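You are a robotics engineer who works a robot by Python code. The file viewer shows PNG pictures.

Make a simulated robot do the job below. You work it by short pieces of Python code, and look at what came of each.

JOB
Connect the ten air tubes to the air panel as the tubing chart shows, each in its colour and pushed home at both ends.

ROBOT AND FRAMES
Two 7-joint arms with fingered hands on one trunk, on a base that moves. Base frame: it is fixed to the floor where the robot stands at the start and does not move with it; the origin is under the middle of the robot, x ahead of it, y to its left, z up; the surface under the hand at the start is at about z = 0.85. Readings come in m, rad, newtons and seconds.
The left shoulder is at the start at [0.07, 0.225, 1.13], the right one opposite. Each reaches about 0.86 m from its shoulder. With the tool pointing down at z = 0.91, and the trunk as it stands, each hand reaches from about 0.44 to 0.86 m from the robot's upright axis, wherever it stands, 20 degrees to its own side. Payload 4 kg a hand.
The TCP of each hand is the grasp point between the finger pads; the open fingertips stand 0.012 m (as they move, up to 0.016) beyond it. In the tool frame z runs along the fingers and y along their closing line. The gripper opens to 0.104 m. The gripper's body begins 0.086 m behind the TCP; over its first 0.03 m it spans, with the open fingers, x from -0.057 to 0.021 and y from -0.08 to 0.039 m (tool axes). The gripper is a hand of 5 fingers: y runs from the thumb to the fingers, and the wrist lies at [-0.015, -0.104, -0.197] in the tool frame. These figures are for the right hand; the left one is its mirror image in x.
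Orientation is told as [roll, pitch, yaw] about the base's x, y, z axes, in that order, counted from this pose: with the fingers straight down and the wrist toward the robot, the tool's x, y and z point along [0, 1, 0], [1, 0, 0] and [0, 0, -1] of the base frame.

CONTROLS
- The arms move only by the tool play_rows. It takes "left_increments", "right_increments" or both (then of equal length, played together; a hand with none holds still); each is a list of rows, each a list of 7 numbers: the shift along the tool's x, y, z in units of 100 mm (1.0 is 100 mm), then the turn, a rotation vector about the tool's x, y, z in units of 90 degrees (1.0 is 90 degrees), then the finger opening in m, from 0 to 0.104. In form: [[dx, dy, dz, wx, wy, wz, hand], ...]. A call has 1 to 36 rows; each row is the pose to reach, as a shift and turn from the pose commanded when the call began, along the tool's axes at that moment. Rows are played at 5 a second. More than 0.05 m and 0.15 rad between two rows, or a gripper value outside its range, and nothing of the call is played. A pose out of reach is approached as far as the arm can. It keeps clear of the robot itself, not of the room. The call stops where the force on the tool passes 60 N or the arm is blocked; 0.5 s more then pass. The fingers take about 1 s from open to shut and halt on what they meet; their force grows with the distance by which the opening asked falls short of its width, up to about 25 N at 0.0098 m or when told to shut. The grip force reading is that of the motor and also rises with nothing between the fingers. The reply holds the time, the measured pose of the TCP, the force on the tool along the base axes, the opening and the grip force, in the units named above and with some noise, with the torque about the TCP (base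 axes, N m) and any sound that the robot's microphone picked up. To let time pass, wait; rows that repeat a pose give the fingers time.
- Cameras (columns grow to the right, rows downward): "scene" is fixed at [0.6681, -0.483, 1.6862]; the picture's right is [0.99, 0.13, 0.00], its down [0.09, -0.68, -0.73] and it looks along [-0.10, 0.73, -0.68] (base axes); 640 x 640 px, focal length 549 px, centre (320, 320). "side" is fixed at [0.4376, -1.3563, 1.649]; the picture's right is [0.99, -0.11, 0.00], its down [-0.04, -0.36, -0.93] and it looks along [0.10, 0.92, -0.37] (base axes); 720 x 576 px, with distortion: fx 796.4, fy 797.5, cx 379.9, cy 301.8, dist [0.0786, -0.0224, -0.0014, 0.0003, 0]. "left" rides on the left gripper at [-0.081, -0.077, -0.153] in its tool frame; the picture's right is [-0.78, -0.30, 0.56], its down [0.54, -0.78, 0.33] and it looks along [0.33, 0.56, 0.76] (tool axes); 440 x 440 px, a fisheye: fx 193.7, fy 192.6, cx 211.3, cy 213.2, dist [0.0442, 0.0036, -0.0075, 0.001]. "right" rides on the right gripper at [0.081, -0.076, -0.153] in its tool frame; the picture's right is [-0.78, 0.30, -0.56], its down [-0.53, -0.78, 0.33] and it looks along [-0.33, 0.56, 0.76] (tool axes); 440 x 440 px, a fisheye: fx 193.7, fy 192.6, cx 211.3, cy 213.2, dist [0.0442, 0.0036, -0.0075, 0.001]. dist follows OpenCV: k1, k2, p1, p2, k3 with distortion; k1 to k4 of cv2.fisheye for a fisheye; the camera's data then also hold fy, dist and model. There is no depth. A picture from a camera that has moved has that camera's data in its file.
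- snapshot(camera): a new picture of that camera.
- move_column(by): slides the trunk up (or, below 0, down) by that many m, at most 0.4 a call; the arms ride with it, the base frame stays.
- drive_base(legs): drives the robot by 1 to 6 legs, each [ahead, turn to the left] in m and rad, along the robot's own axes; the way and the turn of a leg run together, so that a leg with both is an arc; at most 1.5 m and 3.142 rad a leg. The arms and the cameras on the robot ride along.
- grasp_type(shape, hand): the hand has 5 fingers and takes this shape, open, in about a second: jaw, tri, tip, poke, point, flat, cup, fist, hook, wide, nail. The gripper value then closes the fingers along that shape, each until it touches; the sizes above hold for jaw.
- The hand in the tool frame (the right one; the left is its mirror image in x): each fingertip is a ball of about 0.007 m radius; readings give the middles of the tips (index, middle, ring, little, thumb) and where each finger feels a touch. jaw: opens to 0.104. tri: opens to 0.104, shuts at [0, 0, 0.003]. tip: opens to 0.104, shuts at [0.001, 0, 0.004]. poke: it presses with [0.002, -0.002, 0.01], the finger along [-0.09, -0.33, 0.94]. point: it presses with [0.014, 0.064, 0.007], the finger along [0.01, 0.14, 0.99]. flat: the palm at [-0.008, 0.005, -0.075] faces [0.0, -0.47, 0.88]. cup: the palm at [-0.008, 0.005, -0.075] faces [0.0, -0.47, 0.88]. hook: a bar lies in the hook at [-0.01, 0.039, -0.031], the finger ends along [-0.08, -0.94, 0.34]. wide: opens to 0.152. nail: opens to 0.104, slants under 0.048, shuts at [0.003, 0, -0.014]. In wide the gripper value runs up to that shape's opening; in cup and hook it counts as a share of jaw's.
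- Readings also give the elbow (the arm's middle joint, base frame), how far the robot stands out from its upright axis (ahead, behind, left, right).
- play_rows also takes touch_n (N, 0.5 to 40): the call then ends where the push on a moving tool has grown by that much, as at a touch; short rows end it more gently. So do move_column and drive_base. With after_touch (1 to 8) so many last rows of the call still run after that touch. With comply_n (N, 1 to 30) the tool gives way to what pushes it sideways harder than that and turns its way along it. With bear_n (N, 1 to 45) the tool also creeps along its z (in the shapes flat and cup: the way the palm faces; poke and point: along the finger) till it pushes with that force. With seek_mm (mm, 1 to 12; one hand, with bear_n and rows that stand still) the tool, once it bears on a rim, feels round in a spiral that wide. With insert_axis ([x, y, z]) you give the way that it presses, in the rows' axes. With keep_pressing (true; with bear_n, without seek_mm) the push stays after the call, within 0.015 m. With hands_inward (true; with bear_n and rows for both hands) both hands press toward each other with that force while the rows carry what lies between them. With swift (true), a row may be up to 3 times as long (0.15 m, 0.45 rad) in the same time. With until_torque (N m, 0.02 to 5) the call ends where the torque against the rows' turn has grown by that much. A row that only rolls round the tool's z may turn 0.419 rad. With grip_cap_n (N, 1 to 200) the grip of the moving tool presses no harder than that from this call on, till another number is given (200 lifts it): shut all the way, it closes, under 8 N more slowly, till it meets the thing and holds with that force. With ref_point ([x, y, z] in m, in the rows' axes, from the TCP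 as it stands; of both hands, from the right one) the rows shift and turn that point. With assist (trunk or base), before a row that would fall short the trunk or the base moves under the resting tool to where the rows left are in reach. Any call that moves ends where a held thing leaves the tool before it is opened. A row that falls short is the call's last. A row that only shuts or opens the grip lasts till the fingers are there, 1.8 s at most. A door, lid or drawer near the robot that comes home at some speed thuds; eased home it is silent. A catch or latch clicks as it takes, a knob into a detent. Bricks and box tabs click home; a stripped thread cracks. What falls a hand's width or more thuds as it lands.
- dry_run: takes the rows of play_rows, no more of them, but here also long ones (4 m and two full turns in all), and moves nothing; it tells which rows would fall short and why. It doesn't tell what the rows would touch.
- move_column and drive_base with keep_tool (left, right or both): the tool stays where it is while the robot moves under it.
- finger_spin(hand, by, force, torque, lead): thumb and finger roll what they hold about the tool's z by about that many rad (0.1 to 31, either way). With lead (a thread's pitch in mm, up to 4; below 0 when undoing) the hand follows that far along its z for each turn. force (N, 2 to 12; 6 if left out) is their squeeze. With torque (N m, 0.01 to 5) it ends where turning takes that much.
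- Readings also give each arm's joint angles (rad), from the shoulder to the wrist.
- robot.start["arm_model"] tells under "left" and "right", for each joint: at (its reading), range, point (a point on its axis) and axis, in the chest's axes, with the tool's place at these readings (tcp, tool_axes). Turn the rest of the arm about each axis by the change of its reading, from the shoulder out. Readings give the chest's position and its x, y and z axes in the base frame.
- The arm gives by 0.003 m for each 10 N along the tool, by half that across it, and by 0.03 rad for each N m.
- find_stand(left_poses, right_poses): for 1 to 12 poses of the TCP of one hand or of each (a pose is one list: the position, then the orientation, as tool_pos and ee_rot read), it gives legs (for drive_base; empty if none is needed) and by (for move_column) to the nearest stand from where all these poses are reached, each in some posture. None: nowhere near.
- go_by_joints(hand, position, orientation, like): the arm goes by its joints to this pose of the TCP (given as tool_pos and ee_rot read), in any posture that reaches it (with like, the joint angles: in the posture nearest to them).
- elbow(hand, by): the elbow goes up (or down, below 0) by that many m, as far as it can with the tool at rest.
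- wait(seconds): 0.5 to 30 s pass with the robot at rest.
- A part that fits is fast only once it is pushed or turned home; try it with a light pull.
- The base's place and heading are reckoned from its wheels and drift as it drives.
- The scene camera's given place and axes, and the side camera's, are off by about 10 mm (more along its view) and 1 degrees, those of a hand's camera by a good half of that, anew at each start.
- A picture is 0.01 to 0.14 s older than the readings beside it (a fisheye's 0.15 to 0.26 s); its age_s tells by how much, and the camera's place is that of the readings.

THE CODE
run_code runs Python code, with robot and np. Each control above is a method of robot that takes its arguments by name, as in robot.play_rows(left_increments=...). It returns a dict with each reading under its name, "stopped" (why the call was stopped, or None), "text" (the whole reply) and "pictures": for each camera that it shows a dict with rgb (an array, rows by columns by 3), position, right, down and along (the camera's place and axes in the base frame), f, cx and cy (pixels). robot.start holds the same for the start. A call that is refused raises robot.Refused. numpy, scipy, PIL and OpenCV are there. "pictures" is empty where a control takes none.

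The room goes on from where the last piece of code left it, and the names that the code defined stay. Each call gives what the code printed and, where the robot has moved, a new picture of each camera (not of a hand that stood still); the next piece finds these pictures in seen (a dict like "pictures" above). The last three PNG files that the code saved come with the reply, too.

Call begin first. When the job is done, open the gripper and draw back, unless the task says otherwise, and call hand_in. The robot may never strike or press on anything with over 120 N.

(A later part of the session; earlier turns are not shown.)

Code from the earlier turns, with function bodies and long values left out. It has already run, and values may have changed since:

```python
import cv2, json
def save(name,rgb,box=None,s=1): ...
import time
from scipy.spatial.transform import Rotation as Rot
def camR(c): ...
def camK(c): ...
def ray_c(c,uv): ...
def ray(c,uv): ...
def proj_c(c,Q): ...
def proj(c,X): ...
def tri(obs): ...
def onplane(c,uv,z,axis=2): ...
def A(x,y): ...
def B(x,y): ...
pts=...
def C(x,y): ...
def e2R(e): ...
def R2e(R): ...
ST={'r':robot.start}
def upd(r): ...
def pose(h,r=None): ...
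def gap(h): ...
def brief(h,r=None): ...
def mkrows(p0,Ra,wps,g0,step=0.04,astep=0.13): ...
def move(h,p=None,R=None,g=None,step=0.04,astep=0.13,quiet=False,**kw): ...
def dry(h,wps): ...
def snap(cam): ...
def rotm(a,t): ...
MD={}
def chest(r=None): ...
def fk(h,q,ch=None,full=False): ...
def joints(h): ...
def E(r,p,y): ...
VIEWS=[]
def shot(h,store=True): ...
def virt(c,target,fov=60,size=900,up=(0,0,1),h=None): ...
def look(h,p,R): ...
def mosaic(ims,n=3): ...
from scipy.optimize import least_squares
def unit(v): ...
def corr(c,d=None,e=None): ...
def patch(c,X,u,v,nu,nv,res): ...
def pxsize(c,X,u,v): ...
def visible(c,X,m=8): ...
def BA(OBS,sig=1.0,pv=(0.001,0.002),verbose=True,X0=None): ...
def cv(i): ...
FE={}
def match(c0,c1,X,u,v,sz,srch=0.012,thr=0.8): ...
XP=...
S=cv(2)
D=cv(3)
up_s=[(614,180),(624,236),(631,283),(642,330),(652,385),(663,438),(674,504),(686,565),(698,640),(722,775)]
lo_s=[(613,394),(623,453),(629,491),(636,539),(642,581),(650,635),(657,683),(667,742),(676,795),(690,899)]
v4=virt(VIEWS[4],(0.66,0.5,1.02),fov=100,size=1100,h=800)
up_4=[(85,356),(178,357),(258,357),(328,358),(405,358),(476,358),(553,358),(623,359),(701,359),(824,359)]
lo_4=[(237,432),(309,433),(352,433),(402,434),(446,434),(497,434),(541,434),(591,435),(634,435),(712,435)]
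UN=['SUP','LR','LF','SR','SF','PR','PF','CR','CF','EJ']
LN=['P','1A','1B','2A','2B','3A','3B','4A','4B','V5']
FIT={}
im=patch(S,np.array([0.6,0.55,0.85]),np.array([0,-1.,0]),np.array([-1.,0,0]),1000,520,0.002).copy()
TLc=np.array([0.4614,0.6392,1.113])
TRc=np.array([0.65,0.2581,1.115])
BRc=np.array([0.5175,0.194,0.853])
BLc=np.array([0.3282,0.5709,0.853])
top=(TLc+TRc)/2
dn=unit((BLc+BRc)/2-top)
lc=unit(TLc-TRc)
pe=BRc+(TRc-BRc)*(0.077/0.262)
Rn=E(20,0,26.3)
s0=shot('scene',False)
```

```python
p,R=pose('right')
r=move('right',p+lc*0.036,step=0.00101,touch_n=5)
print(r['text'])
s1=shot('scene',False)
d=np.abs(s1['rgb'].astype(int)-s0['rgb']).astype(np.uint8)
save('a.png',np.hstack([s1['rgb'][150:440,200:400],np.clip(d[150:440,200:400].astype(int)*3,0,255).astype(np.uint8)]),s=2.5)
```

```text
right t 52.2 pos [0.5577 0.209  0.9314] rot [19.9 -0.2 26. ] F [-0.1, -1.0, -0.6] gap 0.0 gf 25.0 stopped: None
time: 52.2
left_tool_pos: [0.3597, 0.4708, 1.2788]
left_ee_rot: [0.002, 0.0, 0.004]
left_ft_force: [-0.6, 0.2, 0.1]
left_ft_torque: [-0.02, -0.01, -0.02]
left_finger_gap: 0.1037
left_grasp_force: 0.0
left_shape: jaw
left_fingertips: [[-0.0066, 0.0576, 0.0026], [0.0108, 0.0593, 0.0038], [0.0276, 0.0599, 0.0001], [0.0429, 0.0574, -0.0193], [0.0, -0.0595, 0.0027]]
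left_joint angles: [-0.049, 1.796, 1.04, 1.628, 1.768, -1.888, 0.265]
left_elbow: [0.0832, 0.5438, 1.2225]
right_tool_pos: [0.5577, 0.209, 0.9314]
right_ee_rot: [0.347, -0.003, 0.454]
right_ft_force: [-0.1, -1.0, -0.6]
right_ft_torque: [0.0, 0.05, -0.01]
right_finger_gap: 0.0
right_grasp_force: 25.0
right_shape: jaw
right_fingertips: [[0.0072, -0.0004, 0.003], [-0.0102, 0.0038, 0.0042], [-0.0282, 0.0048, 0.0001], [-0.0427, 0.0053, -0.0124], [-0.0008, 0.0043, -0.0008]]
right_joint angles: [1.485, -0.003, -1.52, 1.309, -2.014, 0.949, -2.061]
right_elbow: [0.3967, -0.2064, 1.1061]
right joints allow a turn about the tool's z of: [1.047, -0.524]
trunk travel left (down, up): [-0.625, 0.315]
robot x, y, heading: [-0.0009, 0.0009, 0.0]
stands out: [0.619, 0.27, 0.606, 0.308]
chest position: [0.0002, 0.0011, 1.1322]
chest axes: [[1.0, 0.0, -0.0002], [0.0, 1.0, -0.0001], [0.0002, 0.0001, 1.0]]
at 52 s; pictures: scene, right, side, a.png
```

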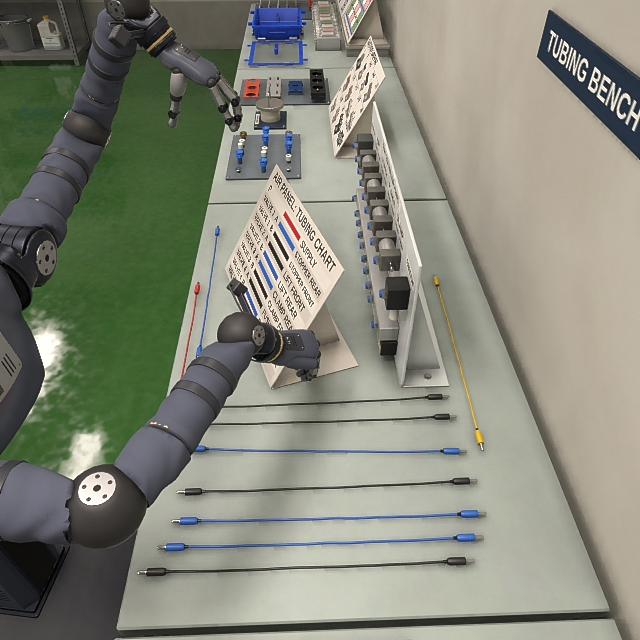

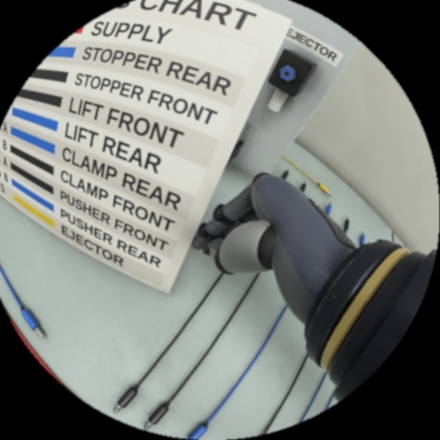

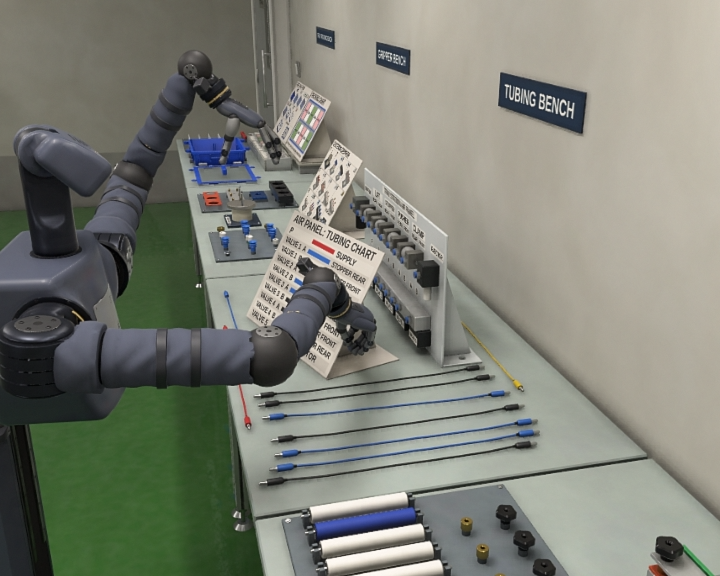

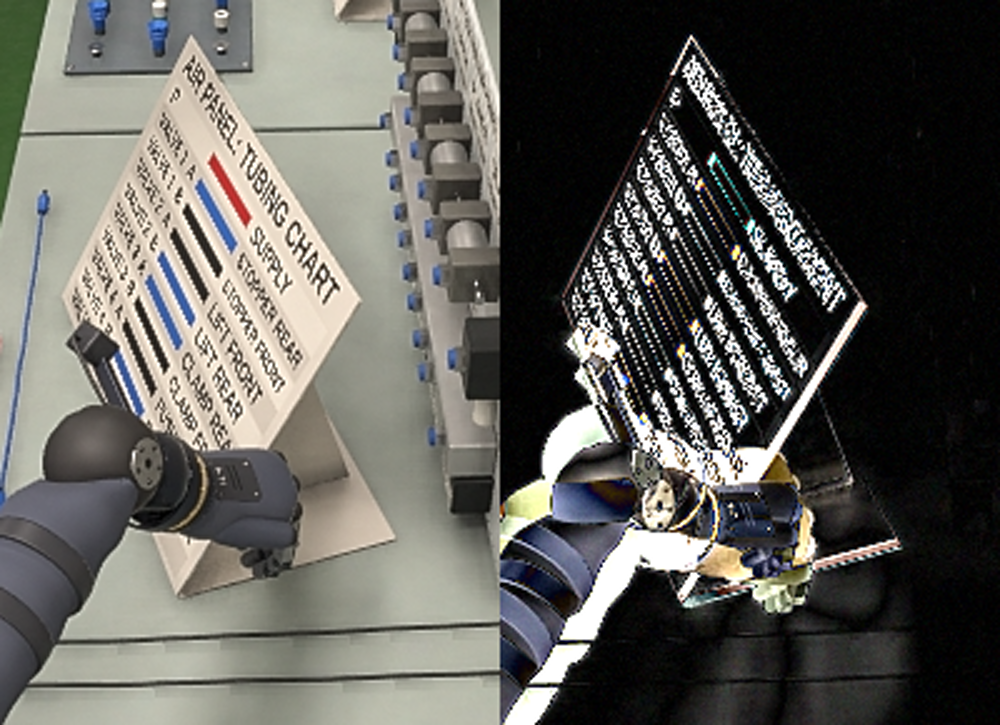

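```python
p,R=pose('right')
move('right',p-lc*0.05,g=0.03)
move('right',(0.48,-0.05,1.08),E(0,0,0))
D=cv(3);S=cv(2)
for uv in [(107,418),(128,385),(127,350),(105,262),(0,425)]: print(uv,onplane(D,uv,-0.13,1),onplane(D,uv,0.13,1))
for uv in [(28,430),(54,560),(8,440)]: print('col',uv,onplane(D,uv,-0.05,1))
print(tri([(cv(2),(76,508)),(cv(8),(392,327)),(cv(7),(398,241)),(cv(1),(45,345))]))
for uv in [(69,547),(40,612),(140,500),(100,491)]: print('base',onplane(S,uv,0.2))
for uv in [(213,371),(240,524)]: print('leg',onplane(D,uv,0.0))
v=virt(cv(7),(0,0,0.6),fov=80,size=600,h=800); 
v2=virt(cv(3),(0.25,0.2,0.5),fov=25,size=600,h=800)
save('a.png',np.hstack([v['rgb'],v2['rgb']]))
```

```text
right t 53.0 pos [0.5779 0.1651 0.9311] rot [20.1 -0.2 26.1] F [-0.5, 0.3, 0.1] gap 0.0208 gf 0.0 stopped: None
right t 55.5 pos [ 0.48   -0.0544  1.0804] rot [ 0.1 -0.1  0. ] F [-0.2, -1.0, -0.1] gap 0.0294 gf 0.1 stopped: None
(107, 418) [ 0.1294 -0.13    0.971 ] [0.0637 0.13   0.8268]
(128, 385) [ 0.1691 -0.13    1.0301] [0.1118 0.13   0.8985]
(127, 350) [ 0.1742 -0.13    1.0933] [0.118  0.13   0.9751]
(105, 262) [ 0.158  -0.13    1.2438] [0.0983 0.13   1.1578]
(0, 425) [-0.0368 -0.13    0.9699] [-0.138   0.13    0.8255]
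col (28, 430) [-0.0243 -0.05    0.9122]
col (54, 560) [-0.0175 -0.05    0.6328]
col (8, 440) [-0.0596 -0.05    0.8948]
(array([-0.082 ,  0.1967,  0.2574]), [array([0.3, 0.5]), array([-0.9, -0.2]), array([ 0.9, -1.2]), array([-0.3, -0.4])])
base [-0.0828  0.1117  0.2   ]
base [-0.0816 -0.0584  0.2   ]
base [0.0641 0.271  0.2   ]
base [-0.066   0.2862  0.2   ]
leg [0.0785 2.0012 0.    ]
leg [0.2497 0.8633 0.    ]
at 55 s; pictures: scene, right, side, a.png
```

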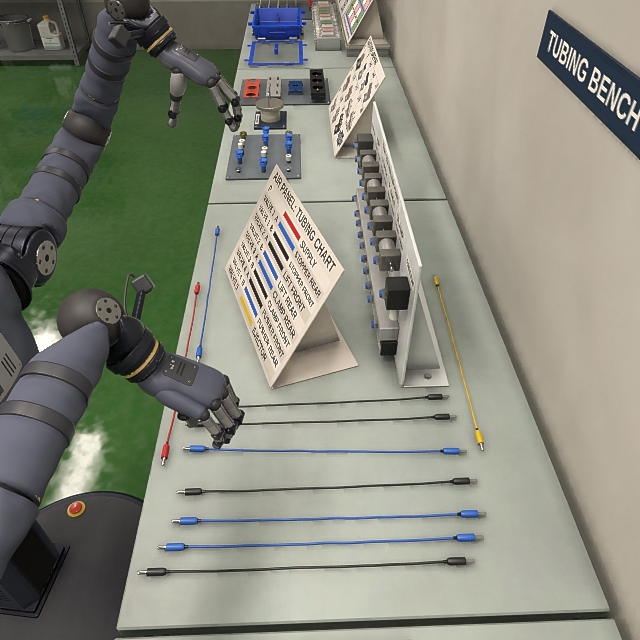

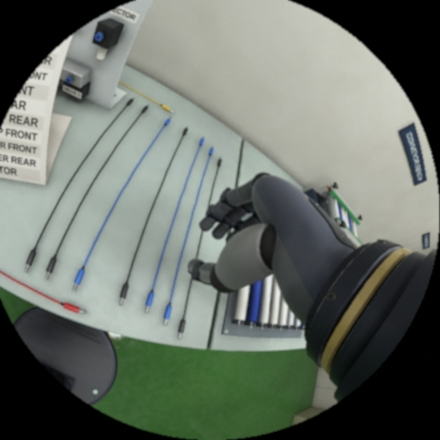

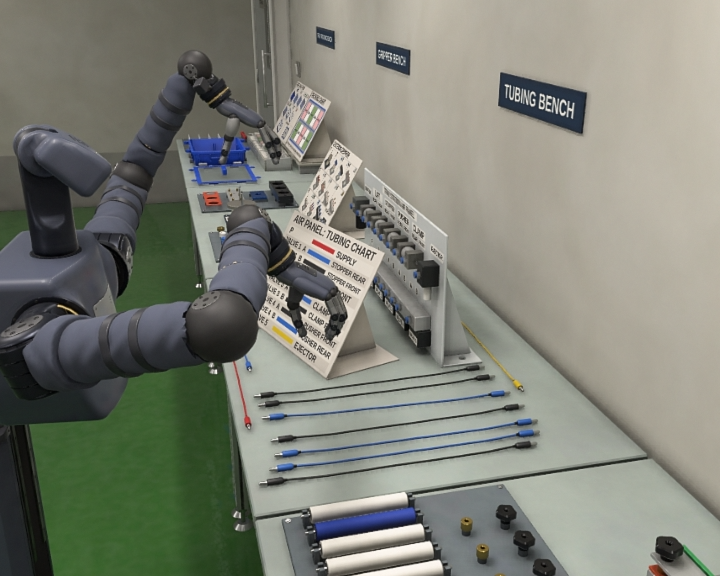

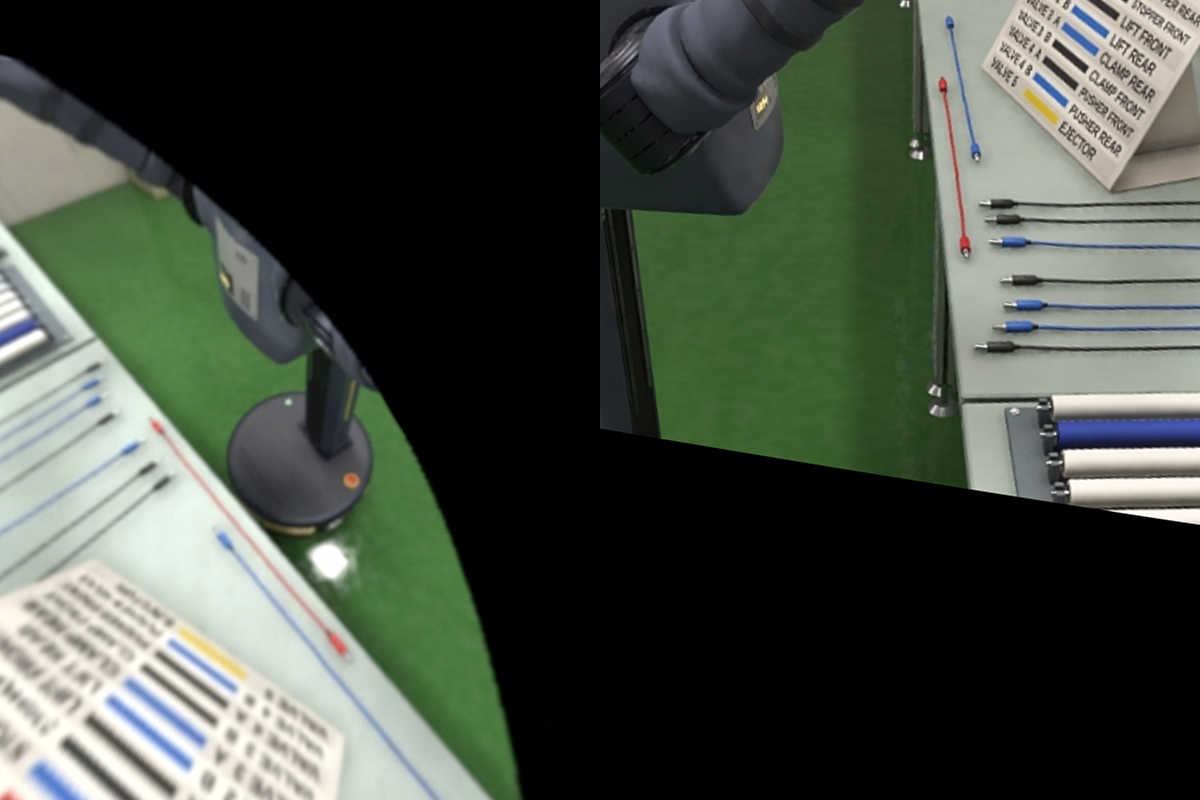

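```python
PHI=np.radians(8.42); U=np.array([np.cos(PHI),np.sin(PHI),0]); W=np.array([-np.sin(PHI),np.cos(PHI),0]); Z=np.array([0,0,1.])
BM=np.array([U,W,Z]).T
def Bp(u,w,z): return u*U+w*W+z*Z
def toB(p): return np.array(p)@BM
def adir(deg,el=0): return (np.cos(np.radians(deg))*U+np.sin(np.radians(deg))*W)*np.cos(np.radians(el))+Z*np.sin(np.radians(el))
def plugR(h,a,th,roll=0):
    a=unit(a); z0=unit(-Z+a*a[2]); z0=rotm(a,np.radians(roll))@z0; t=np.radians(th)
    z=np.cos(t)*z0+np.sin(t)*a; x=np.cos(t)*a-np.sin(t)*z0
    if h=='left': x=-x
    return np.array([x,np.cross(z,x),z]).T
def chest_at(u,w,hd,z=1.13):
    return (Bp(u,w,z),rotm(Z,PHI+np.radians(hd)))
def ik(h,p,R,q0,ch=None,n=60,ns=0.05):
    m=MD[h]; q=np.array(q0,float); lo,hi=m['rg'].T; mid=(lo+hi)/2; half=(hi-lo)/2
    for it in range(n):
        p1,R1,pts_,ax=fk(h,q,ch,True)
        M=R@R1.T; an=np.arccos(np.clip((np.trace(M)-1)/2,-1,1)); vv=np.array([M[2,1]-M[1,2],M[0,2]-M[2,0],M[1,0]-M[0,1]]); rv=vv/max(np.linalg.norm(vv),1e-9)*an
        e=np.r_[p-p1,rv*0.3]; J=np.vstack([np.cross(ax,p1-pts_).T,ax.T*0.3])
        Ji=J.T@np.linalg.inv(J@J.T+4e-4*np.eye(6)); dq=Ji@e
        if it<n-8: s=(q-mid)/half; dq+=(np.eye(7)-Ji@J)@(-ns*6*s**5)
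        mx=np.abs(dq).max()
        if mx<2e-4: break
        q=np.clip(q+dq*min(1,0.4/mx),lo,hi)
    return q,np.linalg.norm(e),np.min(np.minimum(q-lo,hi-q)),pts_
QR=joints('right');print(QR)
QN={'right':np.array([1.2,0.3,-1.0,1.3,-1.5,1.0,-1.0]),'left':np.array([1.2,0.3,1.0,1.3,1.5,-1.0,1.0])}
rng=np.random.default_rng(0)
def sols(h,p,R,ch,N=12):
    out=[];lo,hi=MD[h]['rg'].T
    for i in range(N):
        q,e,mg,pp=ik(h,p,R,QN[h] if i==0 else lo+(hi-lo)*(0.15+0.7*rng.random(7)),ch)
        if e<1e-3 and not any(np.abs(q-o[0]).max()<0.7 for o in out): out.append((q,mg,toB(pp[3])))
    return out
t=time.time()
ch=chest_at(0.15,0.3,0,1.2)
for nm,h,p,R in [('pick','right',Bp(0.86,0.0,0.86),plugR('right',U,40)),('ins','right',Bp(0.73,0.35,0.928),plugR('right',U,40)),('ins60','right',Bp(0.73,0.55,0.928),plugR('right',U,40,60)),
   ('tail','left',Bp(0.42,0.25,0.86),plugR('left',adir(-130),0)),('up','left',Bp(0.73,0.55,1.058),plugR('left',U,0)),('up40','left',Bp(0.73,0.55,1.058),plugR('left',U,40))]:
    print(nm)
    for s in sols(h,p,R,ch): print('  ',np.round(s[0],2),round(s[1],2),np.round(s[2],2))
print(time.time()-t)
move('right',(0.27,-0.36,1.0),E(0,0,30)); upd(robot.wait(seconds=0.5)); c=corr(shot('right',False))
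save('a.png',virt(c,(0.45,0.2,0.2),fov=100,size=700)['rgb'])
```

```text
[ 1.904  0.532 -1.449  2.03  -1.831  1.653 -1.672]
pick
   [ 1.46  0.5  -2.04  1.26 -2.46  1.3  -0.16] 0.4 [ 0.52 -0.07  1.16]
   [ 0.59 -0.15  0.13  1.26  2.28  1.18 -1.36] 0.25 [0.42 0.12 0.94]
   [ 0.59  0.05 -0.16  1.26 -0.63 -1.33  1.95] 0.45 [0.42 0.06 0.94]
ins
   [ 1.62 -0.27 -2.08  1.22 -1.98  1.76  0.2 ] 0.13 [0.53 0.18 1.21]
   [ 1.64 -0.28 -2.11  1.23  1.2  -1.74 -2.93] 0.07 [0.53 0.18 1.21]
ins60
   [ 1.44 -0.27 -1.79  1.14 -2.18  1.08  0.6 ] 0.13 [0.53 0.18 1.16]
   [ 1.43 -0.27 -1.77  1.14  0.95 -1.09 -2.54] 0.13 [0.53 0.18 1.15]
tail
   [-0.06  0.07 -0.98  2.38 -0.18 -1.65  0.2 ] 0.13 [0.21 0.53 0.87]
   [ 0.87  0.32 -1.68  2.38  0.25 -1.61  1.21] 0.13 [0.46 0.61 0.99]
   [ 1.41  0.16 -2.07  2.38 -2.73  1.42 -1.39] 0.13 [0.54 0.56 1.14]
up
   [ 2.    0.47 -2.07  1.46  1.56 -1.83  2.4 ] 0.18 [0.5  0.66 1.32]
   [ 2.03  0.46 -2.12  1.46 -1.55  1.8  -0.74] 0.21 [0.5  0.66 1.32]
up40
   [ 0.59 -0.23 -0.1   2.   -0.92 -1.83  1.36] 0.17 [0.41 0.45 0.94]
   [ 2.01  0.65 -2.11  2.   -2.12  1.71 -0.02] 0.3 [0.47 0.71 1.31]
   [ 0.58 -0.27 -0.07  2.    2.19  1.79 -1.81] 0.13 [0.41 0.44 0.95]
1.7696008682250977
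right t 57.1 pos [ 0.3768 -0.2057  1.0413] rot [ 0.1  0.5 15.7] F [-0.1, -0.4, -0.1] gap 0.0294 gf 0.2 stopped: None
at 58 s; pictures: scene, right, side, a.png
```

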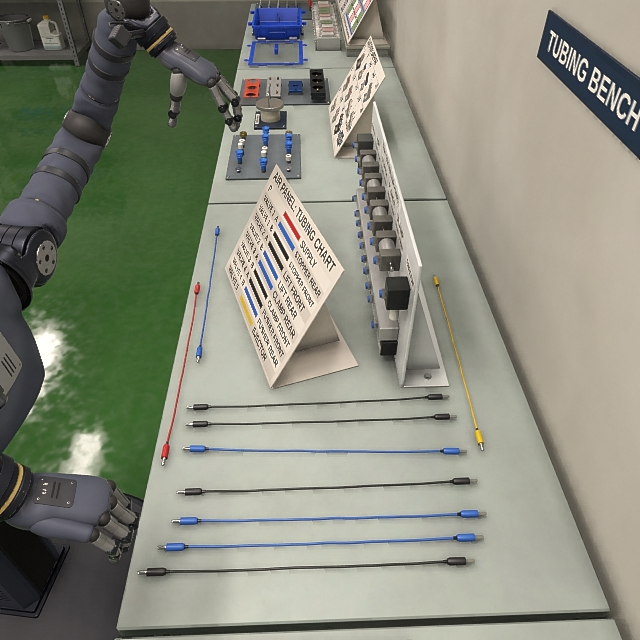

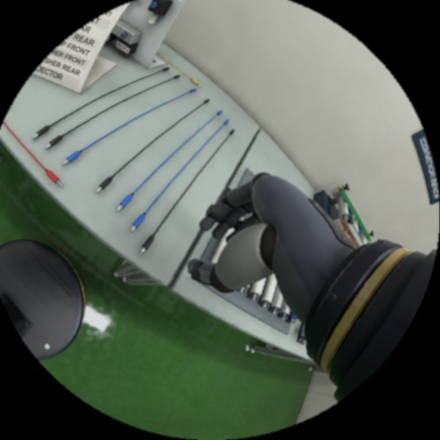

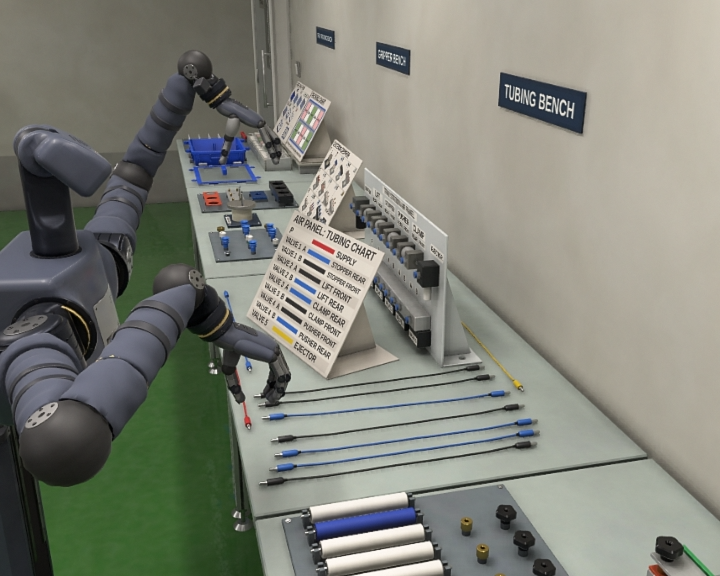

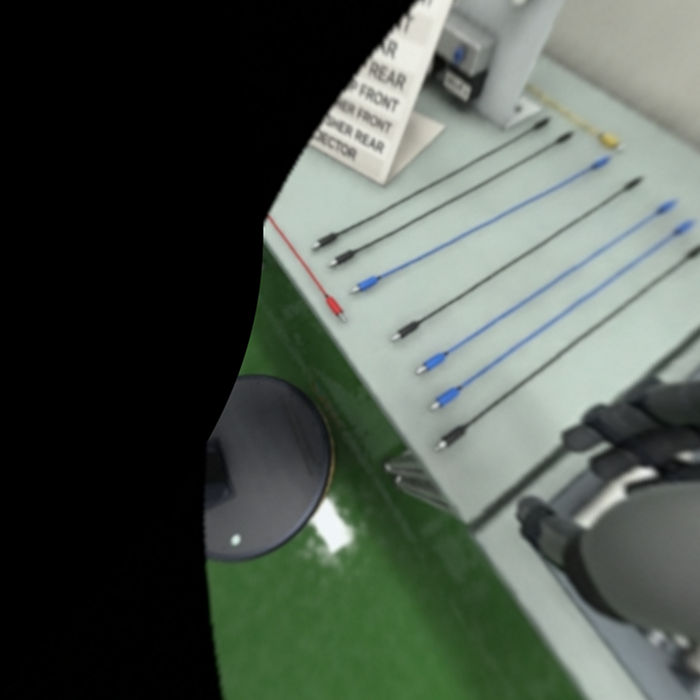

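```python
STD=('time','left_','right_','trunk travel','robot x','stands out','chest ','left joints allow','right joints allow')
def extra(r):
    return [l for l in r['text'].split('\n') if not l.startswith(STD) or 'touch' in l or 'sound' in l]
def brief(h,r=None):
    r=r or ST['r']
    print(h[0],'B',np.round(toB(r[h+'_tool_pos']),4),'F',np.round(toB(r.get(h+'_mean force',r[h+'_ft_force'])),1),'gap',r[h+'_finger_gap'],'gf',r[h+'_grasp_force'],'elb',np.round(toB(r[h+'_elbow']),2),'q',np.round(r[h+'_joint angles'],1),*extra(r))
def perr(h,p,R):
    p1,R1=pose(h); return np.linalg.norm(p1-p),np.degrees(Rot.from_matrix(R1.T@R).magnitude())
class Halt(Exception): pass
def go(h,p=None,R=None,g=None,fine=False,quiet=True,step=0.04,astep=0.13,tol=(0.012,3),**kw):
    p0,Ra=pose(h)
    p=p0 if p is None else np.array(p,float); R=Ra if R is None else R
    r=move(h,p,R,g,step,astep,quiet=True,**kw)
    e=perr(h,p,R)
    if r['stopped'] or e[0]>tol[0] or e[1]>tol[1]:
        brief(h); raise Halt('%s off by %.4f m %.1f deg; %s'%(h,e[0],e[1],r['stopped']))
    if fine:
        for i in range(3):
            e=perr(h,p,R)
            if e[0]<0.0005 and e[1]<0.4: break
            r=move(h,p,R,quiet=True)
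            if r['stopped']: raise Halt(r['stopped'])
    if not quiet: brief(h)
    return r
def base():
    x,y,hd=ST['r']['robot x, y, heading']; b=toB([x,y,0]); return np.array([b[0],b[1],np.degrees(hd-PHI)])
go('right',(0.45,-0.15,1.2),E(0,0,10),quiet=False)
go('left',(0.42,0.28,1.27),E(0,0,-10),quiet=False)
r=upd(robot.move_column(by=0.2)); print(r['text'])
```

```text
r B [ 0.4231 -0.2142  1.1993] F [0.2 1.  0.1] gap 0.0294 gf 0.0 elb [ 0.21 -0.48  1.25] q [ 2.1  0.8 -1.3  2.  -1.5  1.7 -2.1]
l B [0.4586 0.2178 1.2705] F [-0.5  0.6 -0.9] gap 0.1037 gf 0.1 elb [0.2  0.47 1.31] q [-0.3  2.1  1.1  1.8  2.  -1.5  0.6]
time: 64.4
left_tool_pos: [0.423, 0.2815, 1.4698]
left_ee_rot: [-0.004, 0.006, -0.175]
left_ft_force: [0.3, -0.5, -0.1]
left_ft_torque: [-0.01, 0.01, 0.0]
left_finger_gap: 0.1037
left_grasp_force: 0.1
left_shape: jaw
left_fingertips: [[-0.0066, 0.0576, 0.0026], [0.0108, 0.0593, 0.0038], [0.0276, 0.0599, 0.0001], [0.0429, 0.0574, -0.0193], [0.0, -0.0595, 0.0027]]
left_joint angles: [-0.295, 2.119, 1.115, 1.785, 1.988, -1.543, 0.555]
left_elbow: [0.1339, 0.4946, 1.5079]
right_tool_pos: [0.4487, -0.1497, 1.3978]
right_ee_rot: [0.001, 0.001, 0.174]
right_ft_force: [0.1, 0.4, 0.5]
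right_ft_torque: [-0.01, -0.02, 0.0]
right_finger_gap: 0.0294
right_grasp_force: 0.0
right_shape: jaw
right_fingertips: [[0.0063, 0.0211, 0.0041], [-0.0113, 0.0218, 0.0038], [-0.0281, 0.0219, 0.0003], [-0.0432, 0.0252, -0.0124], [0.0001, -0.0228, 0.0027]]
right_joint angles: [2.098, 0.808, -1.279, 1.967, -1.518, 1.696, -2.124]
right_elbow: [0.2767, -0.4509, 1.4553]
trunk travel left (down, up): [-0.825, 0.115]
robot x, y, heading: [-0.0009, 0.0009, 0.0]
stands out: [0.512, 0.27, 0.574, 0.521]
chest position: [0.0012, -0.0002, 1.3294]
chest axes: [[1.0, 0.0, -0.0004], [0.0, 1.0, -0.0001], [0.0004, 0.0001, 1.0]]
at 64 s; pictures: scene, right, left, side
```

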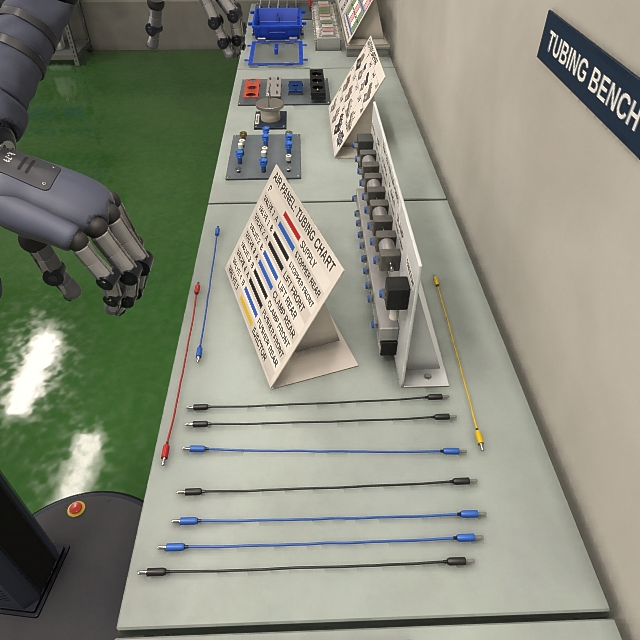

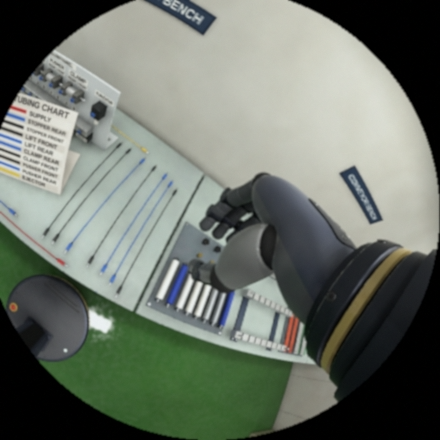

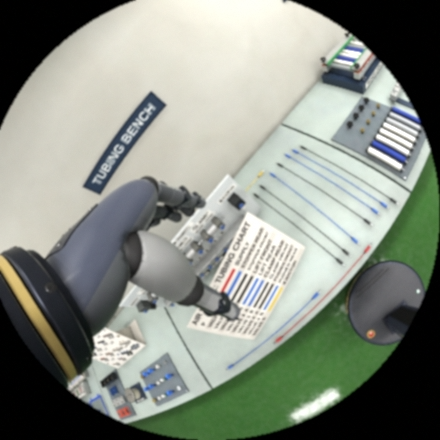

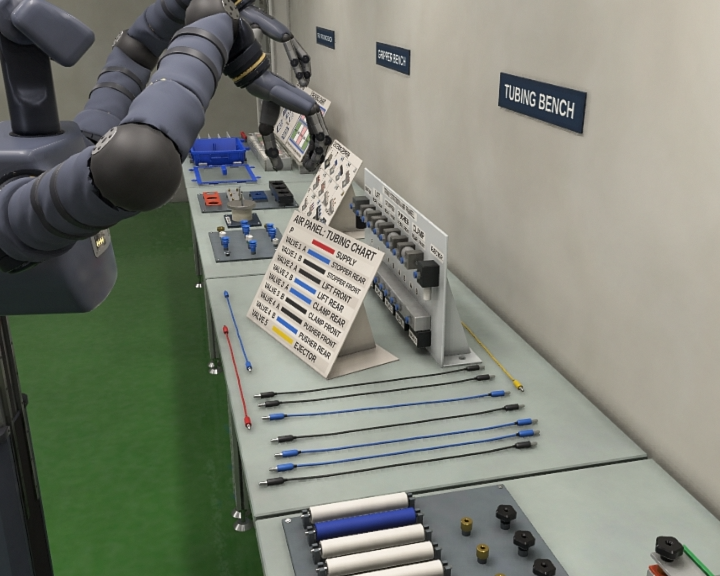

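```python
r=upd(robot.drive_base(legs=[[0,float(PHI+np.pi/2)]])); print(base(),r['stopped'],extra(r))
upd(robot.wait(seconds=0.5)); cL=corr(shot('left',False))
save('a.png',virt(cL,Bp(0.5,0.4,0.3),fov=80,size=700)['rgb'])
r=upd(robot.drive_base(legs=[[0.53,0]])); print(base(),r['stopped'],extra(r))
```

```text
[ 0.0028 -0.0005 90.759 ] None []
[-0.0047  0.5142 90.8163] None []
at 73 s; pictures: scene, right, left, side, a.png
```

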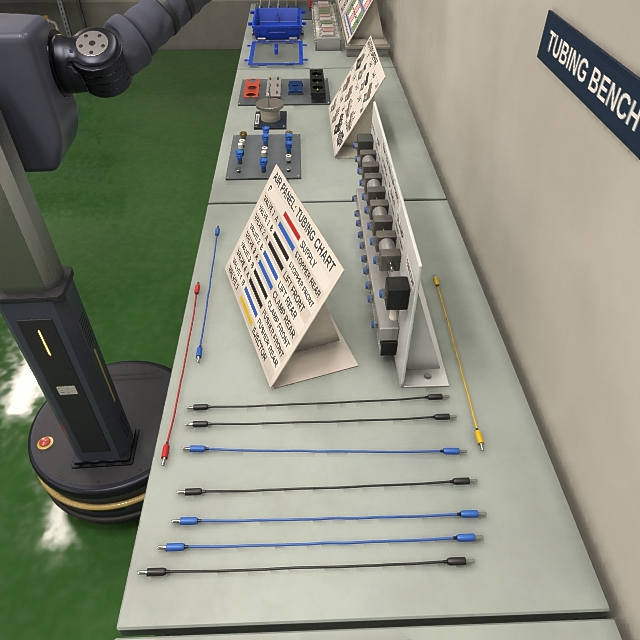

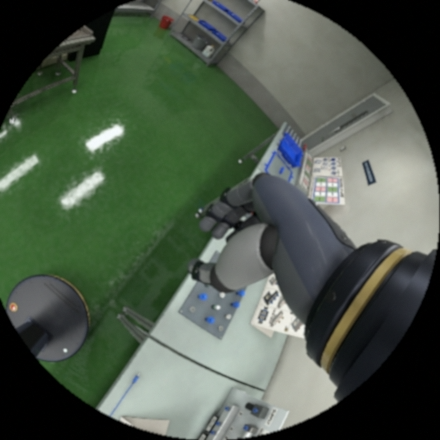

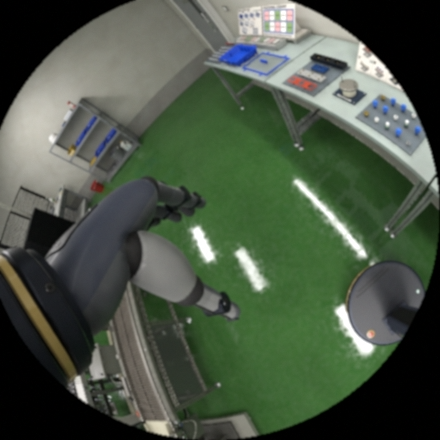

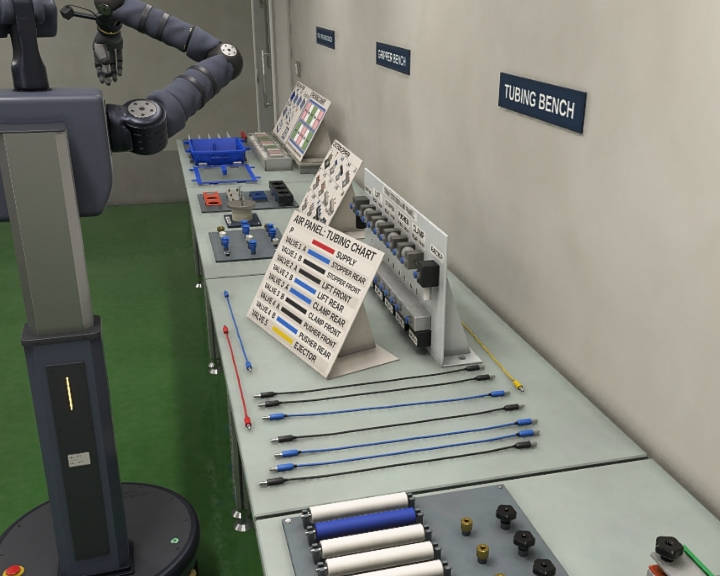

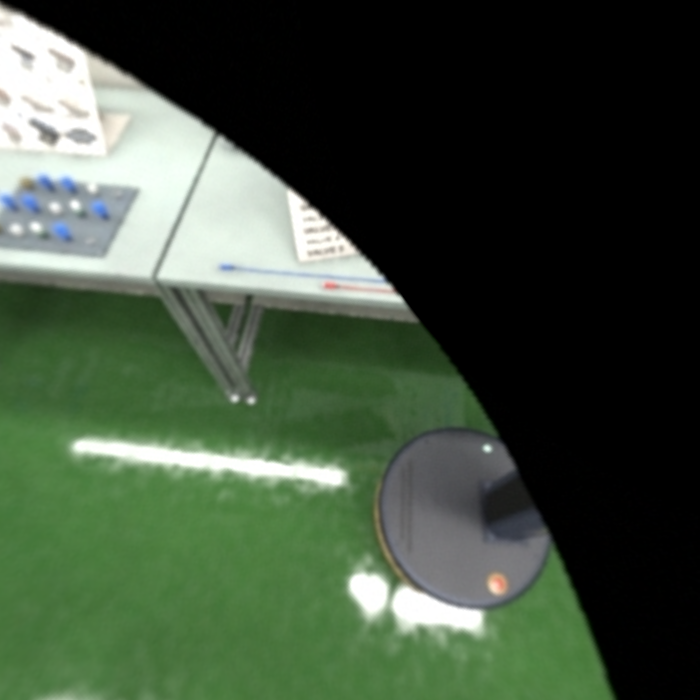

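```python
OFF=np.zeros(3)
def offT():
    return np.array([OFF[0],OFF[1],0]),rotm(Z,OFF[2])
def pose(h,r=None):
    r=r or ST['r']; t,Q=offT(); return Q@np.array(r[h+'_tool_pos'],float)+t,Q@e2R(r[h+'_ee_rot'])
def chest(r=None):
    r=r or ST['r']; R=np.array(r['chest axes']).T; u,s,vt=np.linalg.svd(R); t,Q=offT(); return Q@np.array(r['chest position'])+t,Q@u@vt
def base():
    x,y,hd=ST['r']['robot x, y, heading']; t,Q=offT(); b=toB(Q@np.array([x,y,0])+t); return np.array([b[0],b[1],np.degrees(hd+OFF[2]-PHI)])
def elb(h):
    t,Q=offT(); return toB(Q@np.array(ST['r'][h+'_elbow'])+t)
def force(h):
    r=ST['r']; return toB(offT()[1]@np.array(r.get(h+'_mean force',r[h+'_ft_force'])))
def brief(h,r=None):
    r=ST['r']
    print(h[0],'B',np.round(toB(pose(h)[0]),4),'F',np.round(force(h),1),'gap',r[h+'_finger_gap'],'gf',r[h+'_grasp_force'],'elb',np.round(elb(h),2),'q',np.round(r[h+'_joint angles'],1),*extra(r))
def see(h,wait=0.5):
    if wait and h in('left','right'): upd(robot.wait(seconds=wait))
    c=dict(robot.snapshot(camera=h)['pictures'][h]); c['name']=h
    c=corr(c)
    if h in('left','right'):
        t,Q=offT(); c['position']=Q@c['position']+t
        for k in('right','down','along'): c[k]=Q@c[k]
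        c['tp'],c['tR']=pose(h); c['tips']=np.array(ST['r'][h+'_fingertips'])
    return c
def shifted(c,d,about):
    Q=rotm(Z,d[2]); o=dict(c); o['position']=Q@(c['position']-about)+about+[d[0],d[1],d[3] if len(d)>3 else 0]
    for k in('right','down','along'): o[k]=Q@c[k]
    if 'tp' in c: o['tp']=Q@(c['tp']-about)+about+[d[0],d[1],d[3] if len(d)>3 else 0]; o['tR']=Q@c['tR']
    return o
def apply_off(d,about):
    t,Q=offT(); Qd=rotm(Z,d[2]); t2=Qd@(t-about)+about+[d[0],d[1],0]
    OFF[:]=[t2[0],t2[1],OFF[2]+d[2]]
def blueness(im):
    im=im.astype(np.float32); return (im[...,2]-0.5*(im[...,0]+im[...,1]))
def find_fit(c,X,rad=0.016,thr=35):
    if not visible(c,X,4): return None
    z=unit(X-c['position']); a=unit(np.cross(z,Z)); b=np.cross(z,a); res=0.0005; n=int((rad+0.014)/res)
    bl=blueness(patch(c,X,a,b,2*n+1,2*n+1,res)); g=cv2.GaussianBlur(bl,(0,0),0.004/res)
    yy,xx=np.mgrid[-n:n+1,-n:n+1]; g[np.hypot(xx,yy)*res>rad]=-99
    j,i=np.unravel_index(g.argmax(),g.shape)
    if g[j,i]<thr*0.7: return None
    x,y=i-n,j-n
    for it in range(4):
        m=np.hypot(xx-x,yy-y)*res<0.012; wt=np.clip(bl-0.45*np.percentile(bl[m],97),0,None)*m
        wt=np.minimum(wt,0.25*np.percentile(bl[m],97)); x,y=(wt*xx).sum()/wt.sum(),(wt*yy).sum()/wt.sum()
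    return proj(c,X+a*x*res+b*y*res)
SIGN={k:FE[k] for k in FE if k[0]=='s' and k in XP}
def localize(c,names=None,rad=0.02,apply=True,sign=True,verbose=True):
    about=np.r_[c['position'][:2],0]; d=np.zeros(4)
    for rnd in range(2):
        cc=shifted(c,d,about); ob=[]
        for k in(names or FIT):
            uv=find_fit(cc,FIT[k],rad if rnd==0 else 0.007)
            if uv is not None: ob.append((FIT[k],uv))
        if sign:
            for k,(X,u,v,sz) in SIGN.items():
                if visible(cc,X):
                    uv=match(cv(4),cc,X,u,v,sz,0.04 if rnd==0 else 0.012)
                    if uv is not None: ob.append((X,uv))
        Xs=np.array([o[0] for o in ob]); uvs=np.array([o[1] for o in ob])
        f=lambda d:np.r_[(proj(shifted(c,d,about),Xs)-uvs).ravel()/0.3,d/[0.03,0.03,0.03,0.001]]
        s=least_squares(f,d,loss='cauchy',f_scale=6 if rnd==0 else 2,x_scale=0.001); d=s.x
    e=np.linalg.norm(s.fun[:-4].reshape(-1,2),axis=1)*0.3
    if verbose: print('localize n',len(ob),'inl',(e<0.8).sum(),'med px %.2f'%np.median(e),'shift mm',np.round(toB([d[0],d[1],d[3]])*1e3,1),'deg %.2f'%np.degrees(d[2]))
    if apply: apply_off(d,about)
    return shifted(c,d,about)
r=upd(robot.drive_base(legs=[[0,float(-np.radians(base()[2]))]])); print(base(),r['stopped'],extra(r))
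cR=see('right'); cL=see('left')
localize(cR,apply=False); localize(cL,apply=False)
def mark(c,Xs,col=(255,0,0),s=3,box=None):
    im=cv2.resize(c['rgb'],None,fx=s,fy=s,interpolation=cv2.INTER_CUBIC)
    for X in Xs:
        uv=(proj(c,np.array(X))+0.5)*s-0.5; cv2.circle(im,tuple(int(round(a*4)) for a in uv),8,col,-1,cv2.LINE_AA,2)
    if box: im=im[box[1]*s:box[3]*s,box[0]*s:box[2]*s]
    return im
save('a.png',mark(cR,FIT.values(),s=2))
```

```text
[-0.0065  0.5124  2.7527] None []
localize n 21 inl 21 med px 0.11 shift mm [-13.6   8.2  -0.6] deg 0.62
localize n 20 inl 20 med px 0.18 shift mm [-17.9   9.8  -0.8] deg 0.49
at 78 s; pictures: scene, right, left, side, a.png
```

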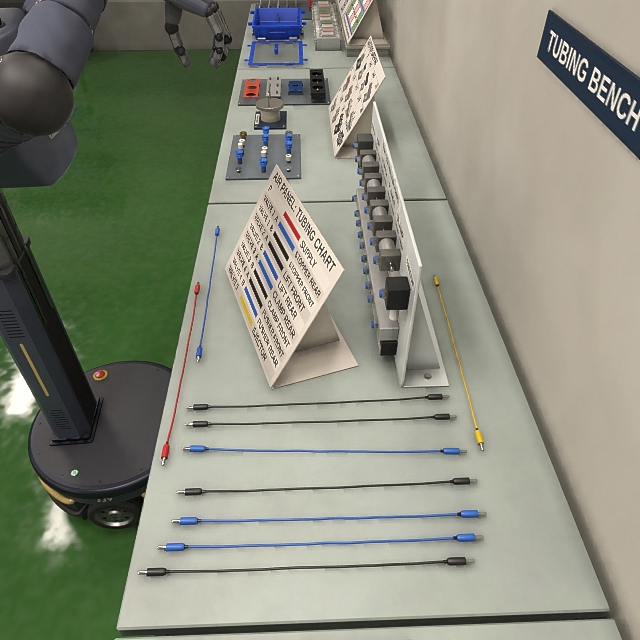

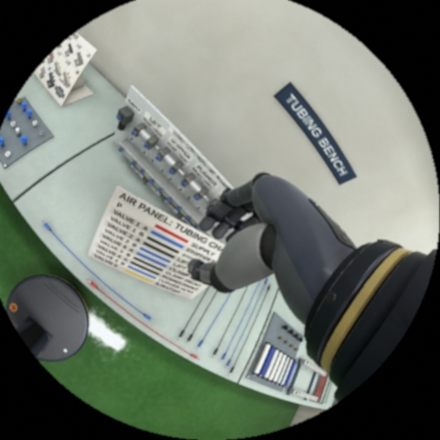

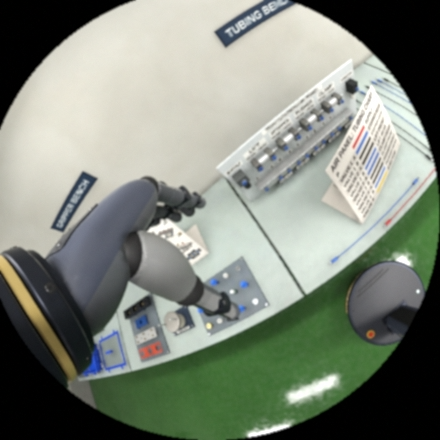

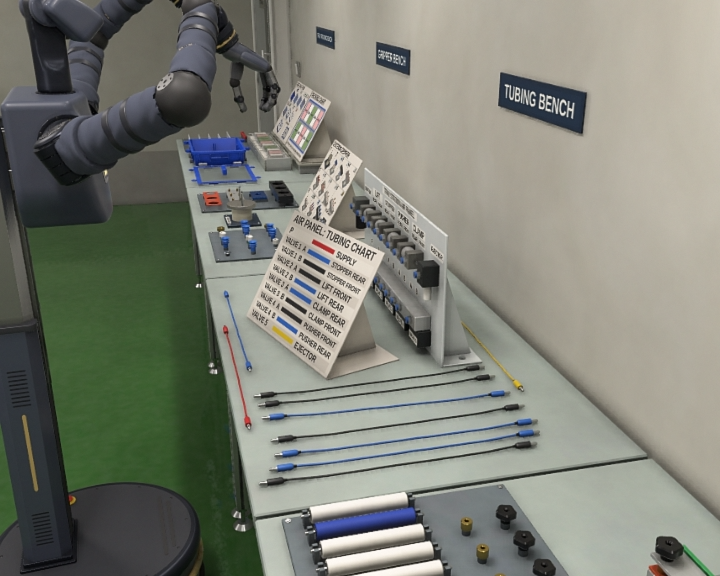

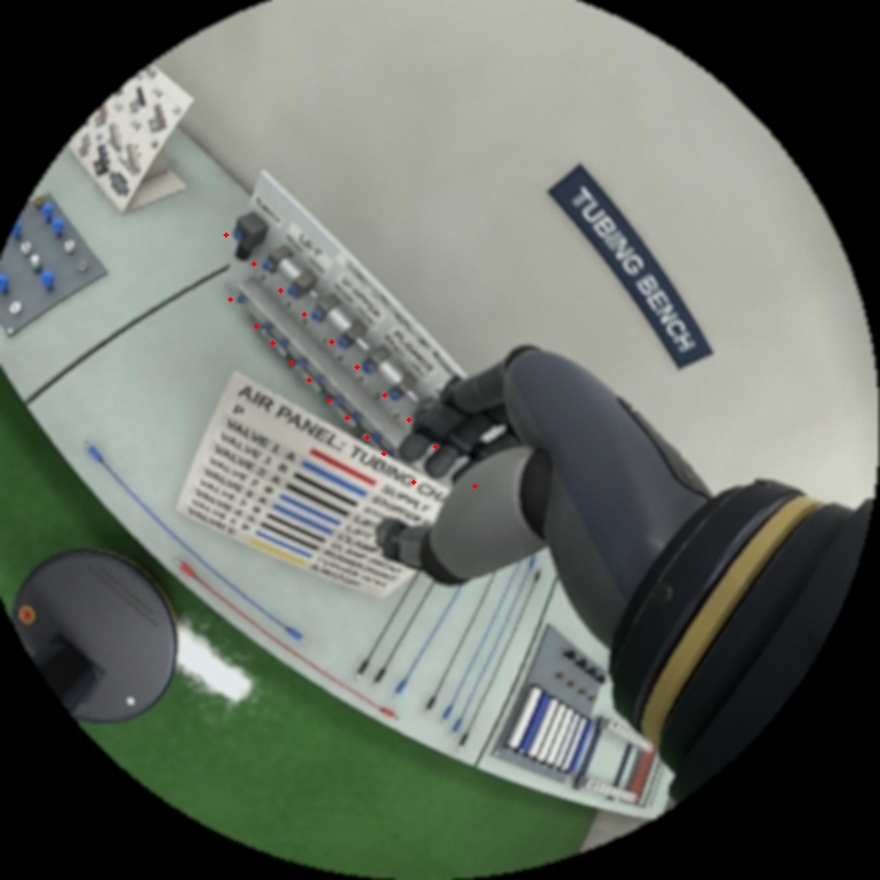

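```python
localize(cR); print(base())
r=upd(robot.drive_base(legs=[[0.17,0]])); print(base(),r['stopped'],extra(r))
cR=localize(see('right')); cL=localize(see('left'),apply=False); print(base())
def topmap(c,u0,u1,w0,w1,res=0.002,z=0.85,grid=0.1):
    nu=int((w1-w0)/res)+1; nv=int((u1-u0)/res)+1
    im=patch(c,Bp((u0+u1)/2,(w0+w1)/2,z),-W,-U,nu,nv,res).copy()
    for w in np.arange(np.ceil(w0/grid)*grid,w1,grid):
        x=int(round((w1-w)/res)); cv2.line(im,(x,0),(x,6),(255,0,0)); cv2.putText(im,'%.2f'%w,(x-14,18),0,0.38,(255,0,0))
    for u in np.arange(np.ceil(u0/grid)*grid,u1,grid):
        y=int(round((u1-u)/res)); cv2.line(im,(0,y),(6,y),(255,0,0)); cv2.putText(im,'%.2f'%u,(8,y+4),0,0.38,(255,0,0))
    return im
save('a.png',np.hstack([topmap(cL,0.25,1.15,0.4,1.3),topmap(cR,0.25,1.15,0.4,1.3)]),s=1.3)
print(toB(cL['position']),toB(cR['position']))
```

```text
localize n 21 inl 21 med px 0.11 shift mm [-13.6   8.2  -0.6] deg 0.62
[-0.0209  0.5166  3.3698]
[0.1463 0.5284 3.7135] None []
localize n 23 inl 22 med px 0.18 shift mm [-1.1  1.6 -0.4] deg -0.07
localize n 17 inl 16 med px 0.23 shift mm [ 0.4  0.3 -1.4] deg -0.02
[0.1452 0.5303 3.648 ]
[0.4694 0.7649 1.6159] [0.5138 0.4635 1.5533]
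at 81 s; pictures: scene, right, left, side, a.png
```

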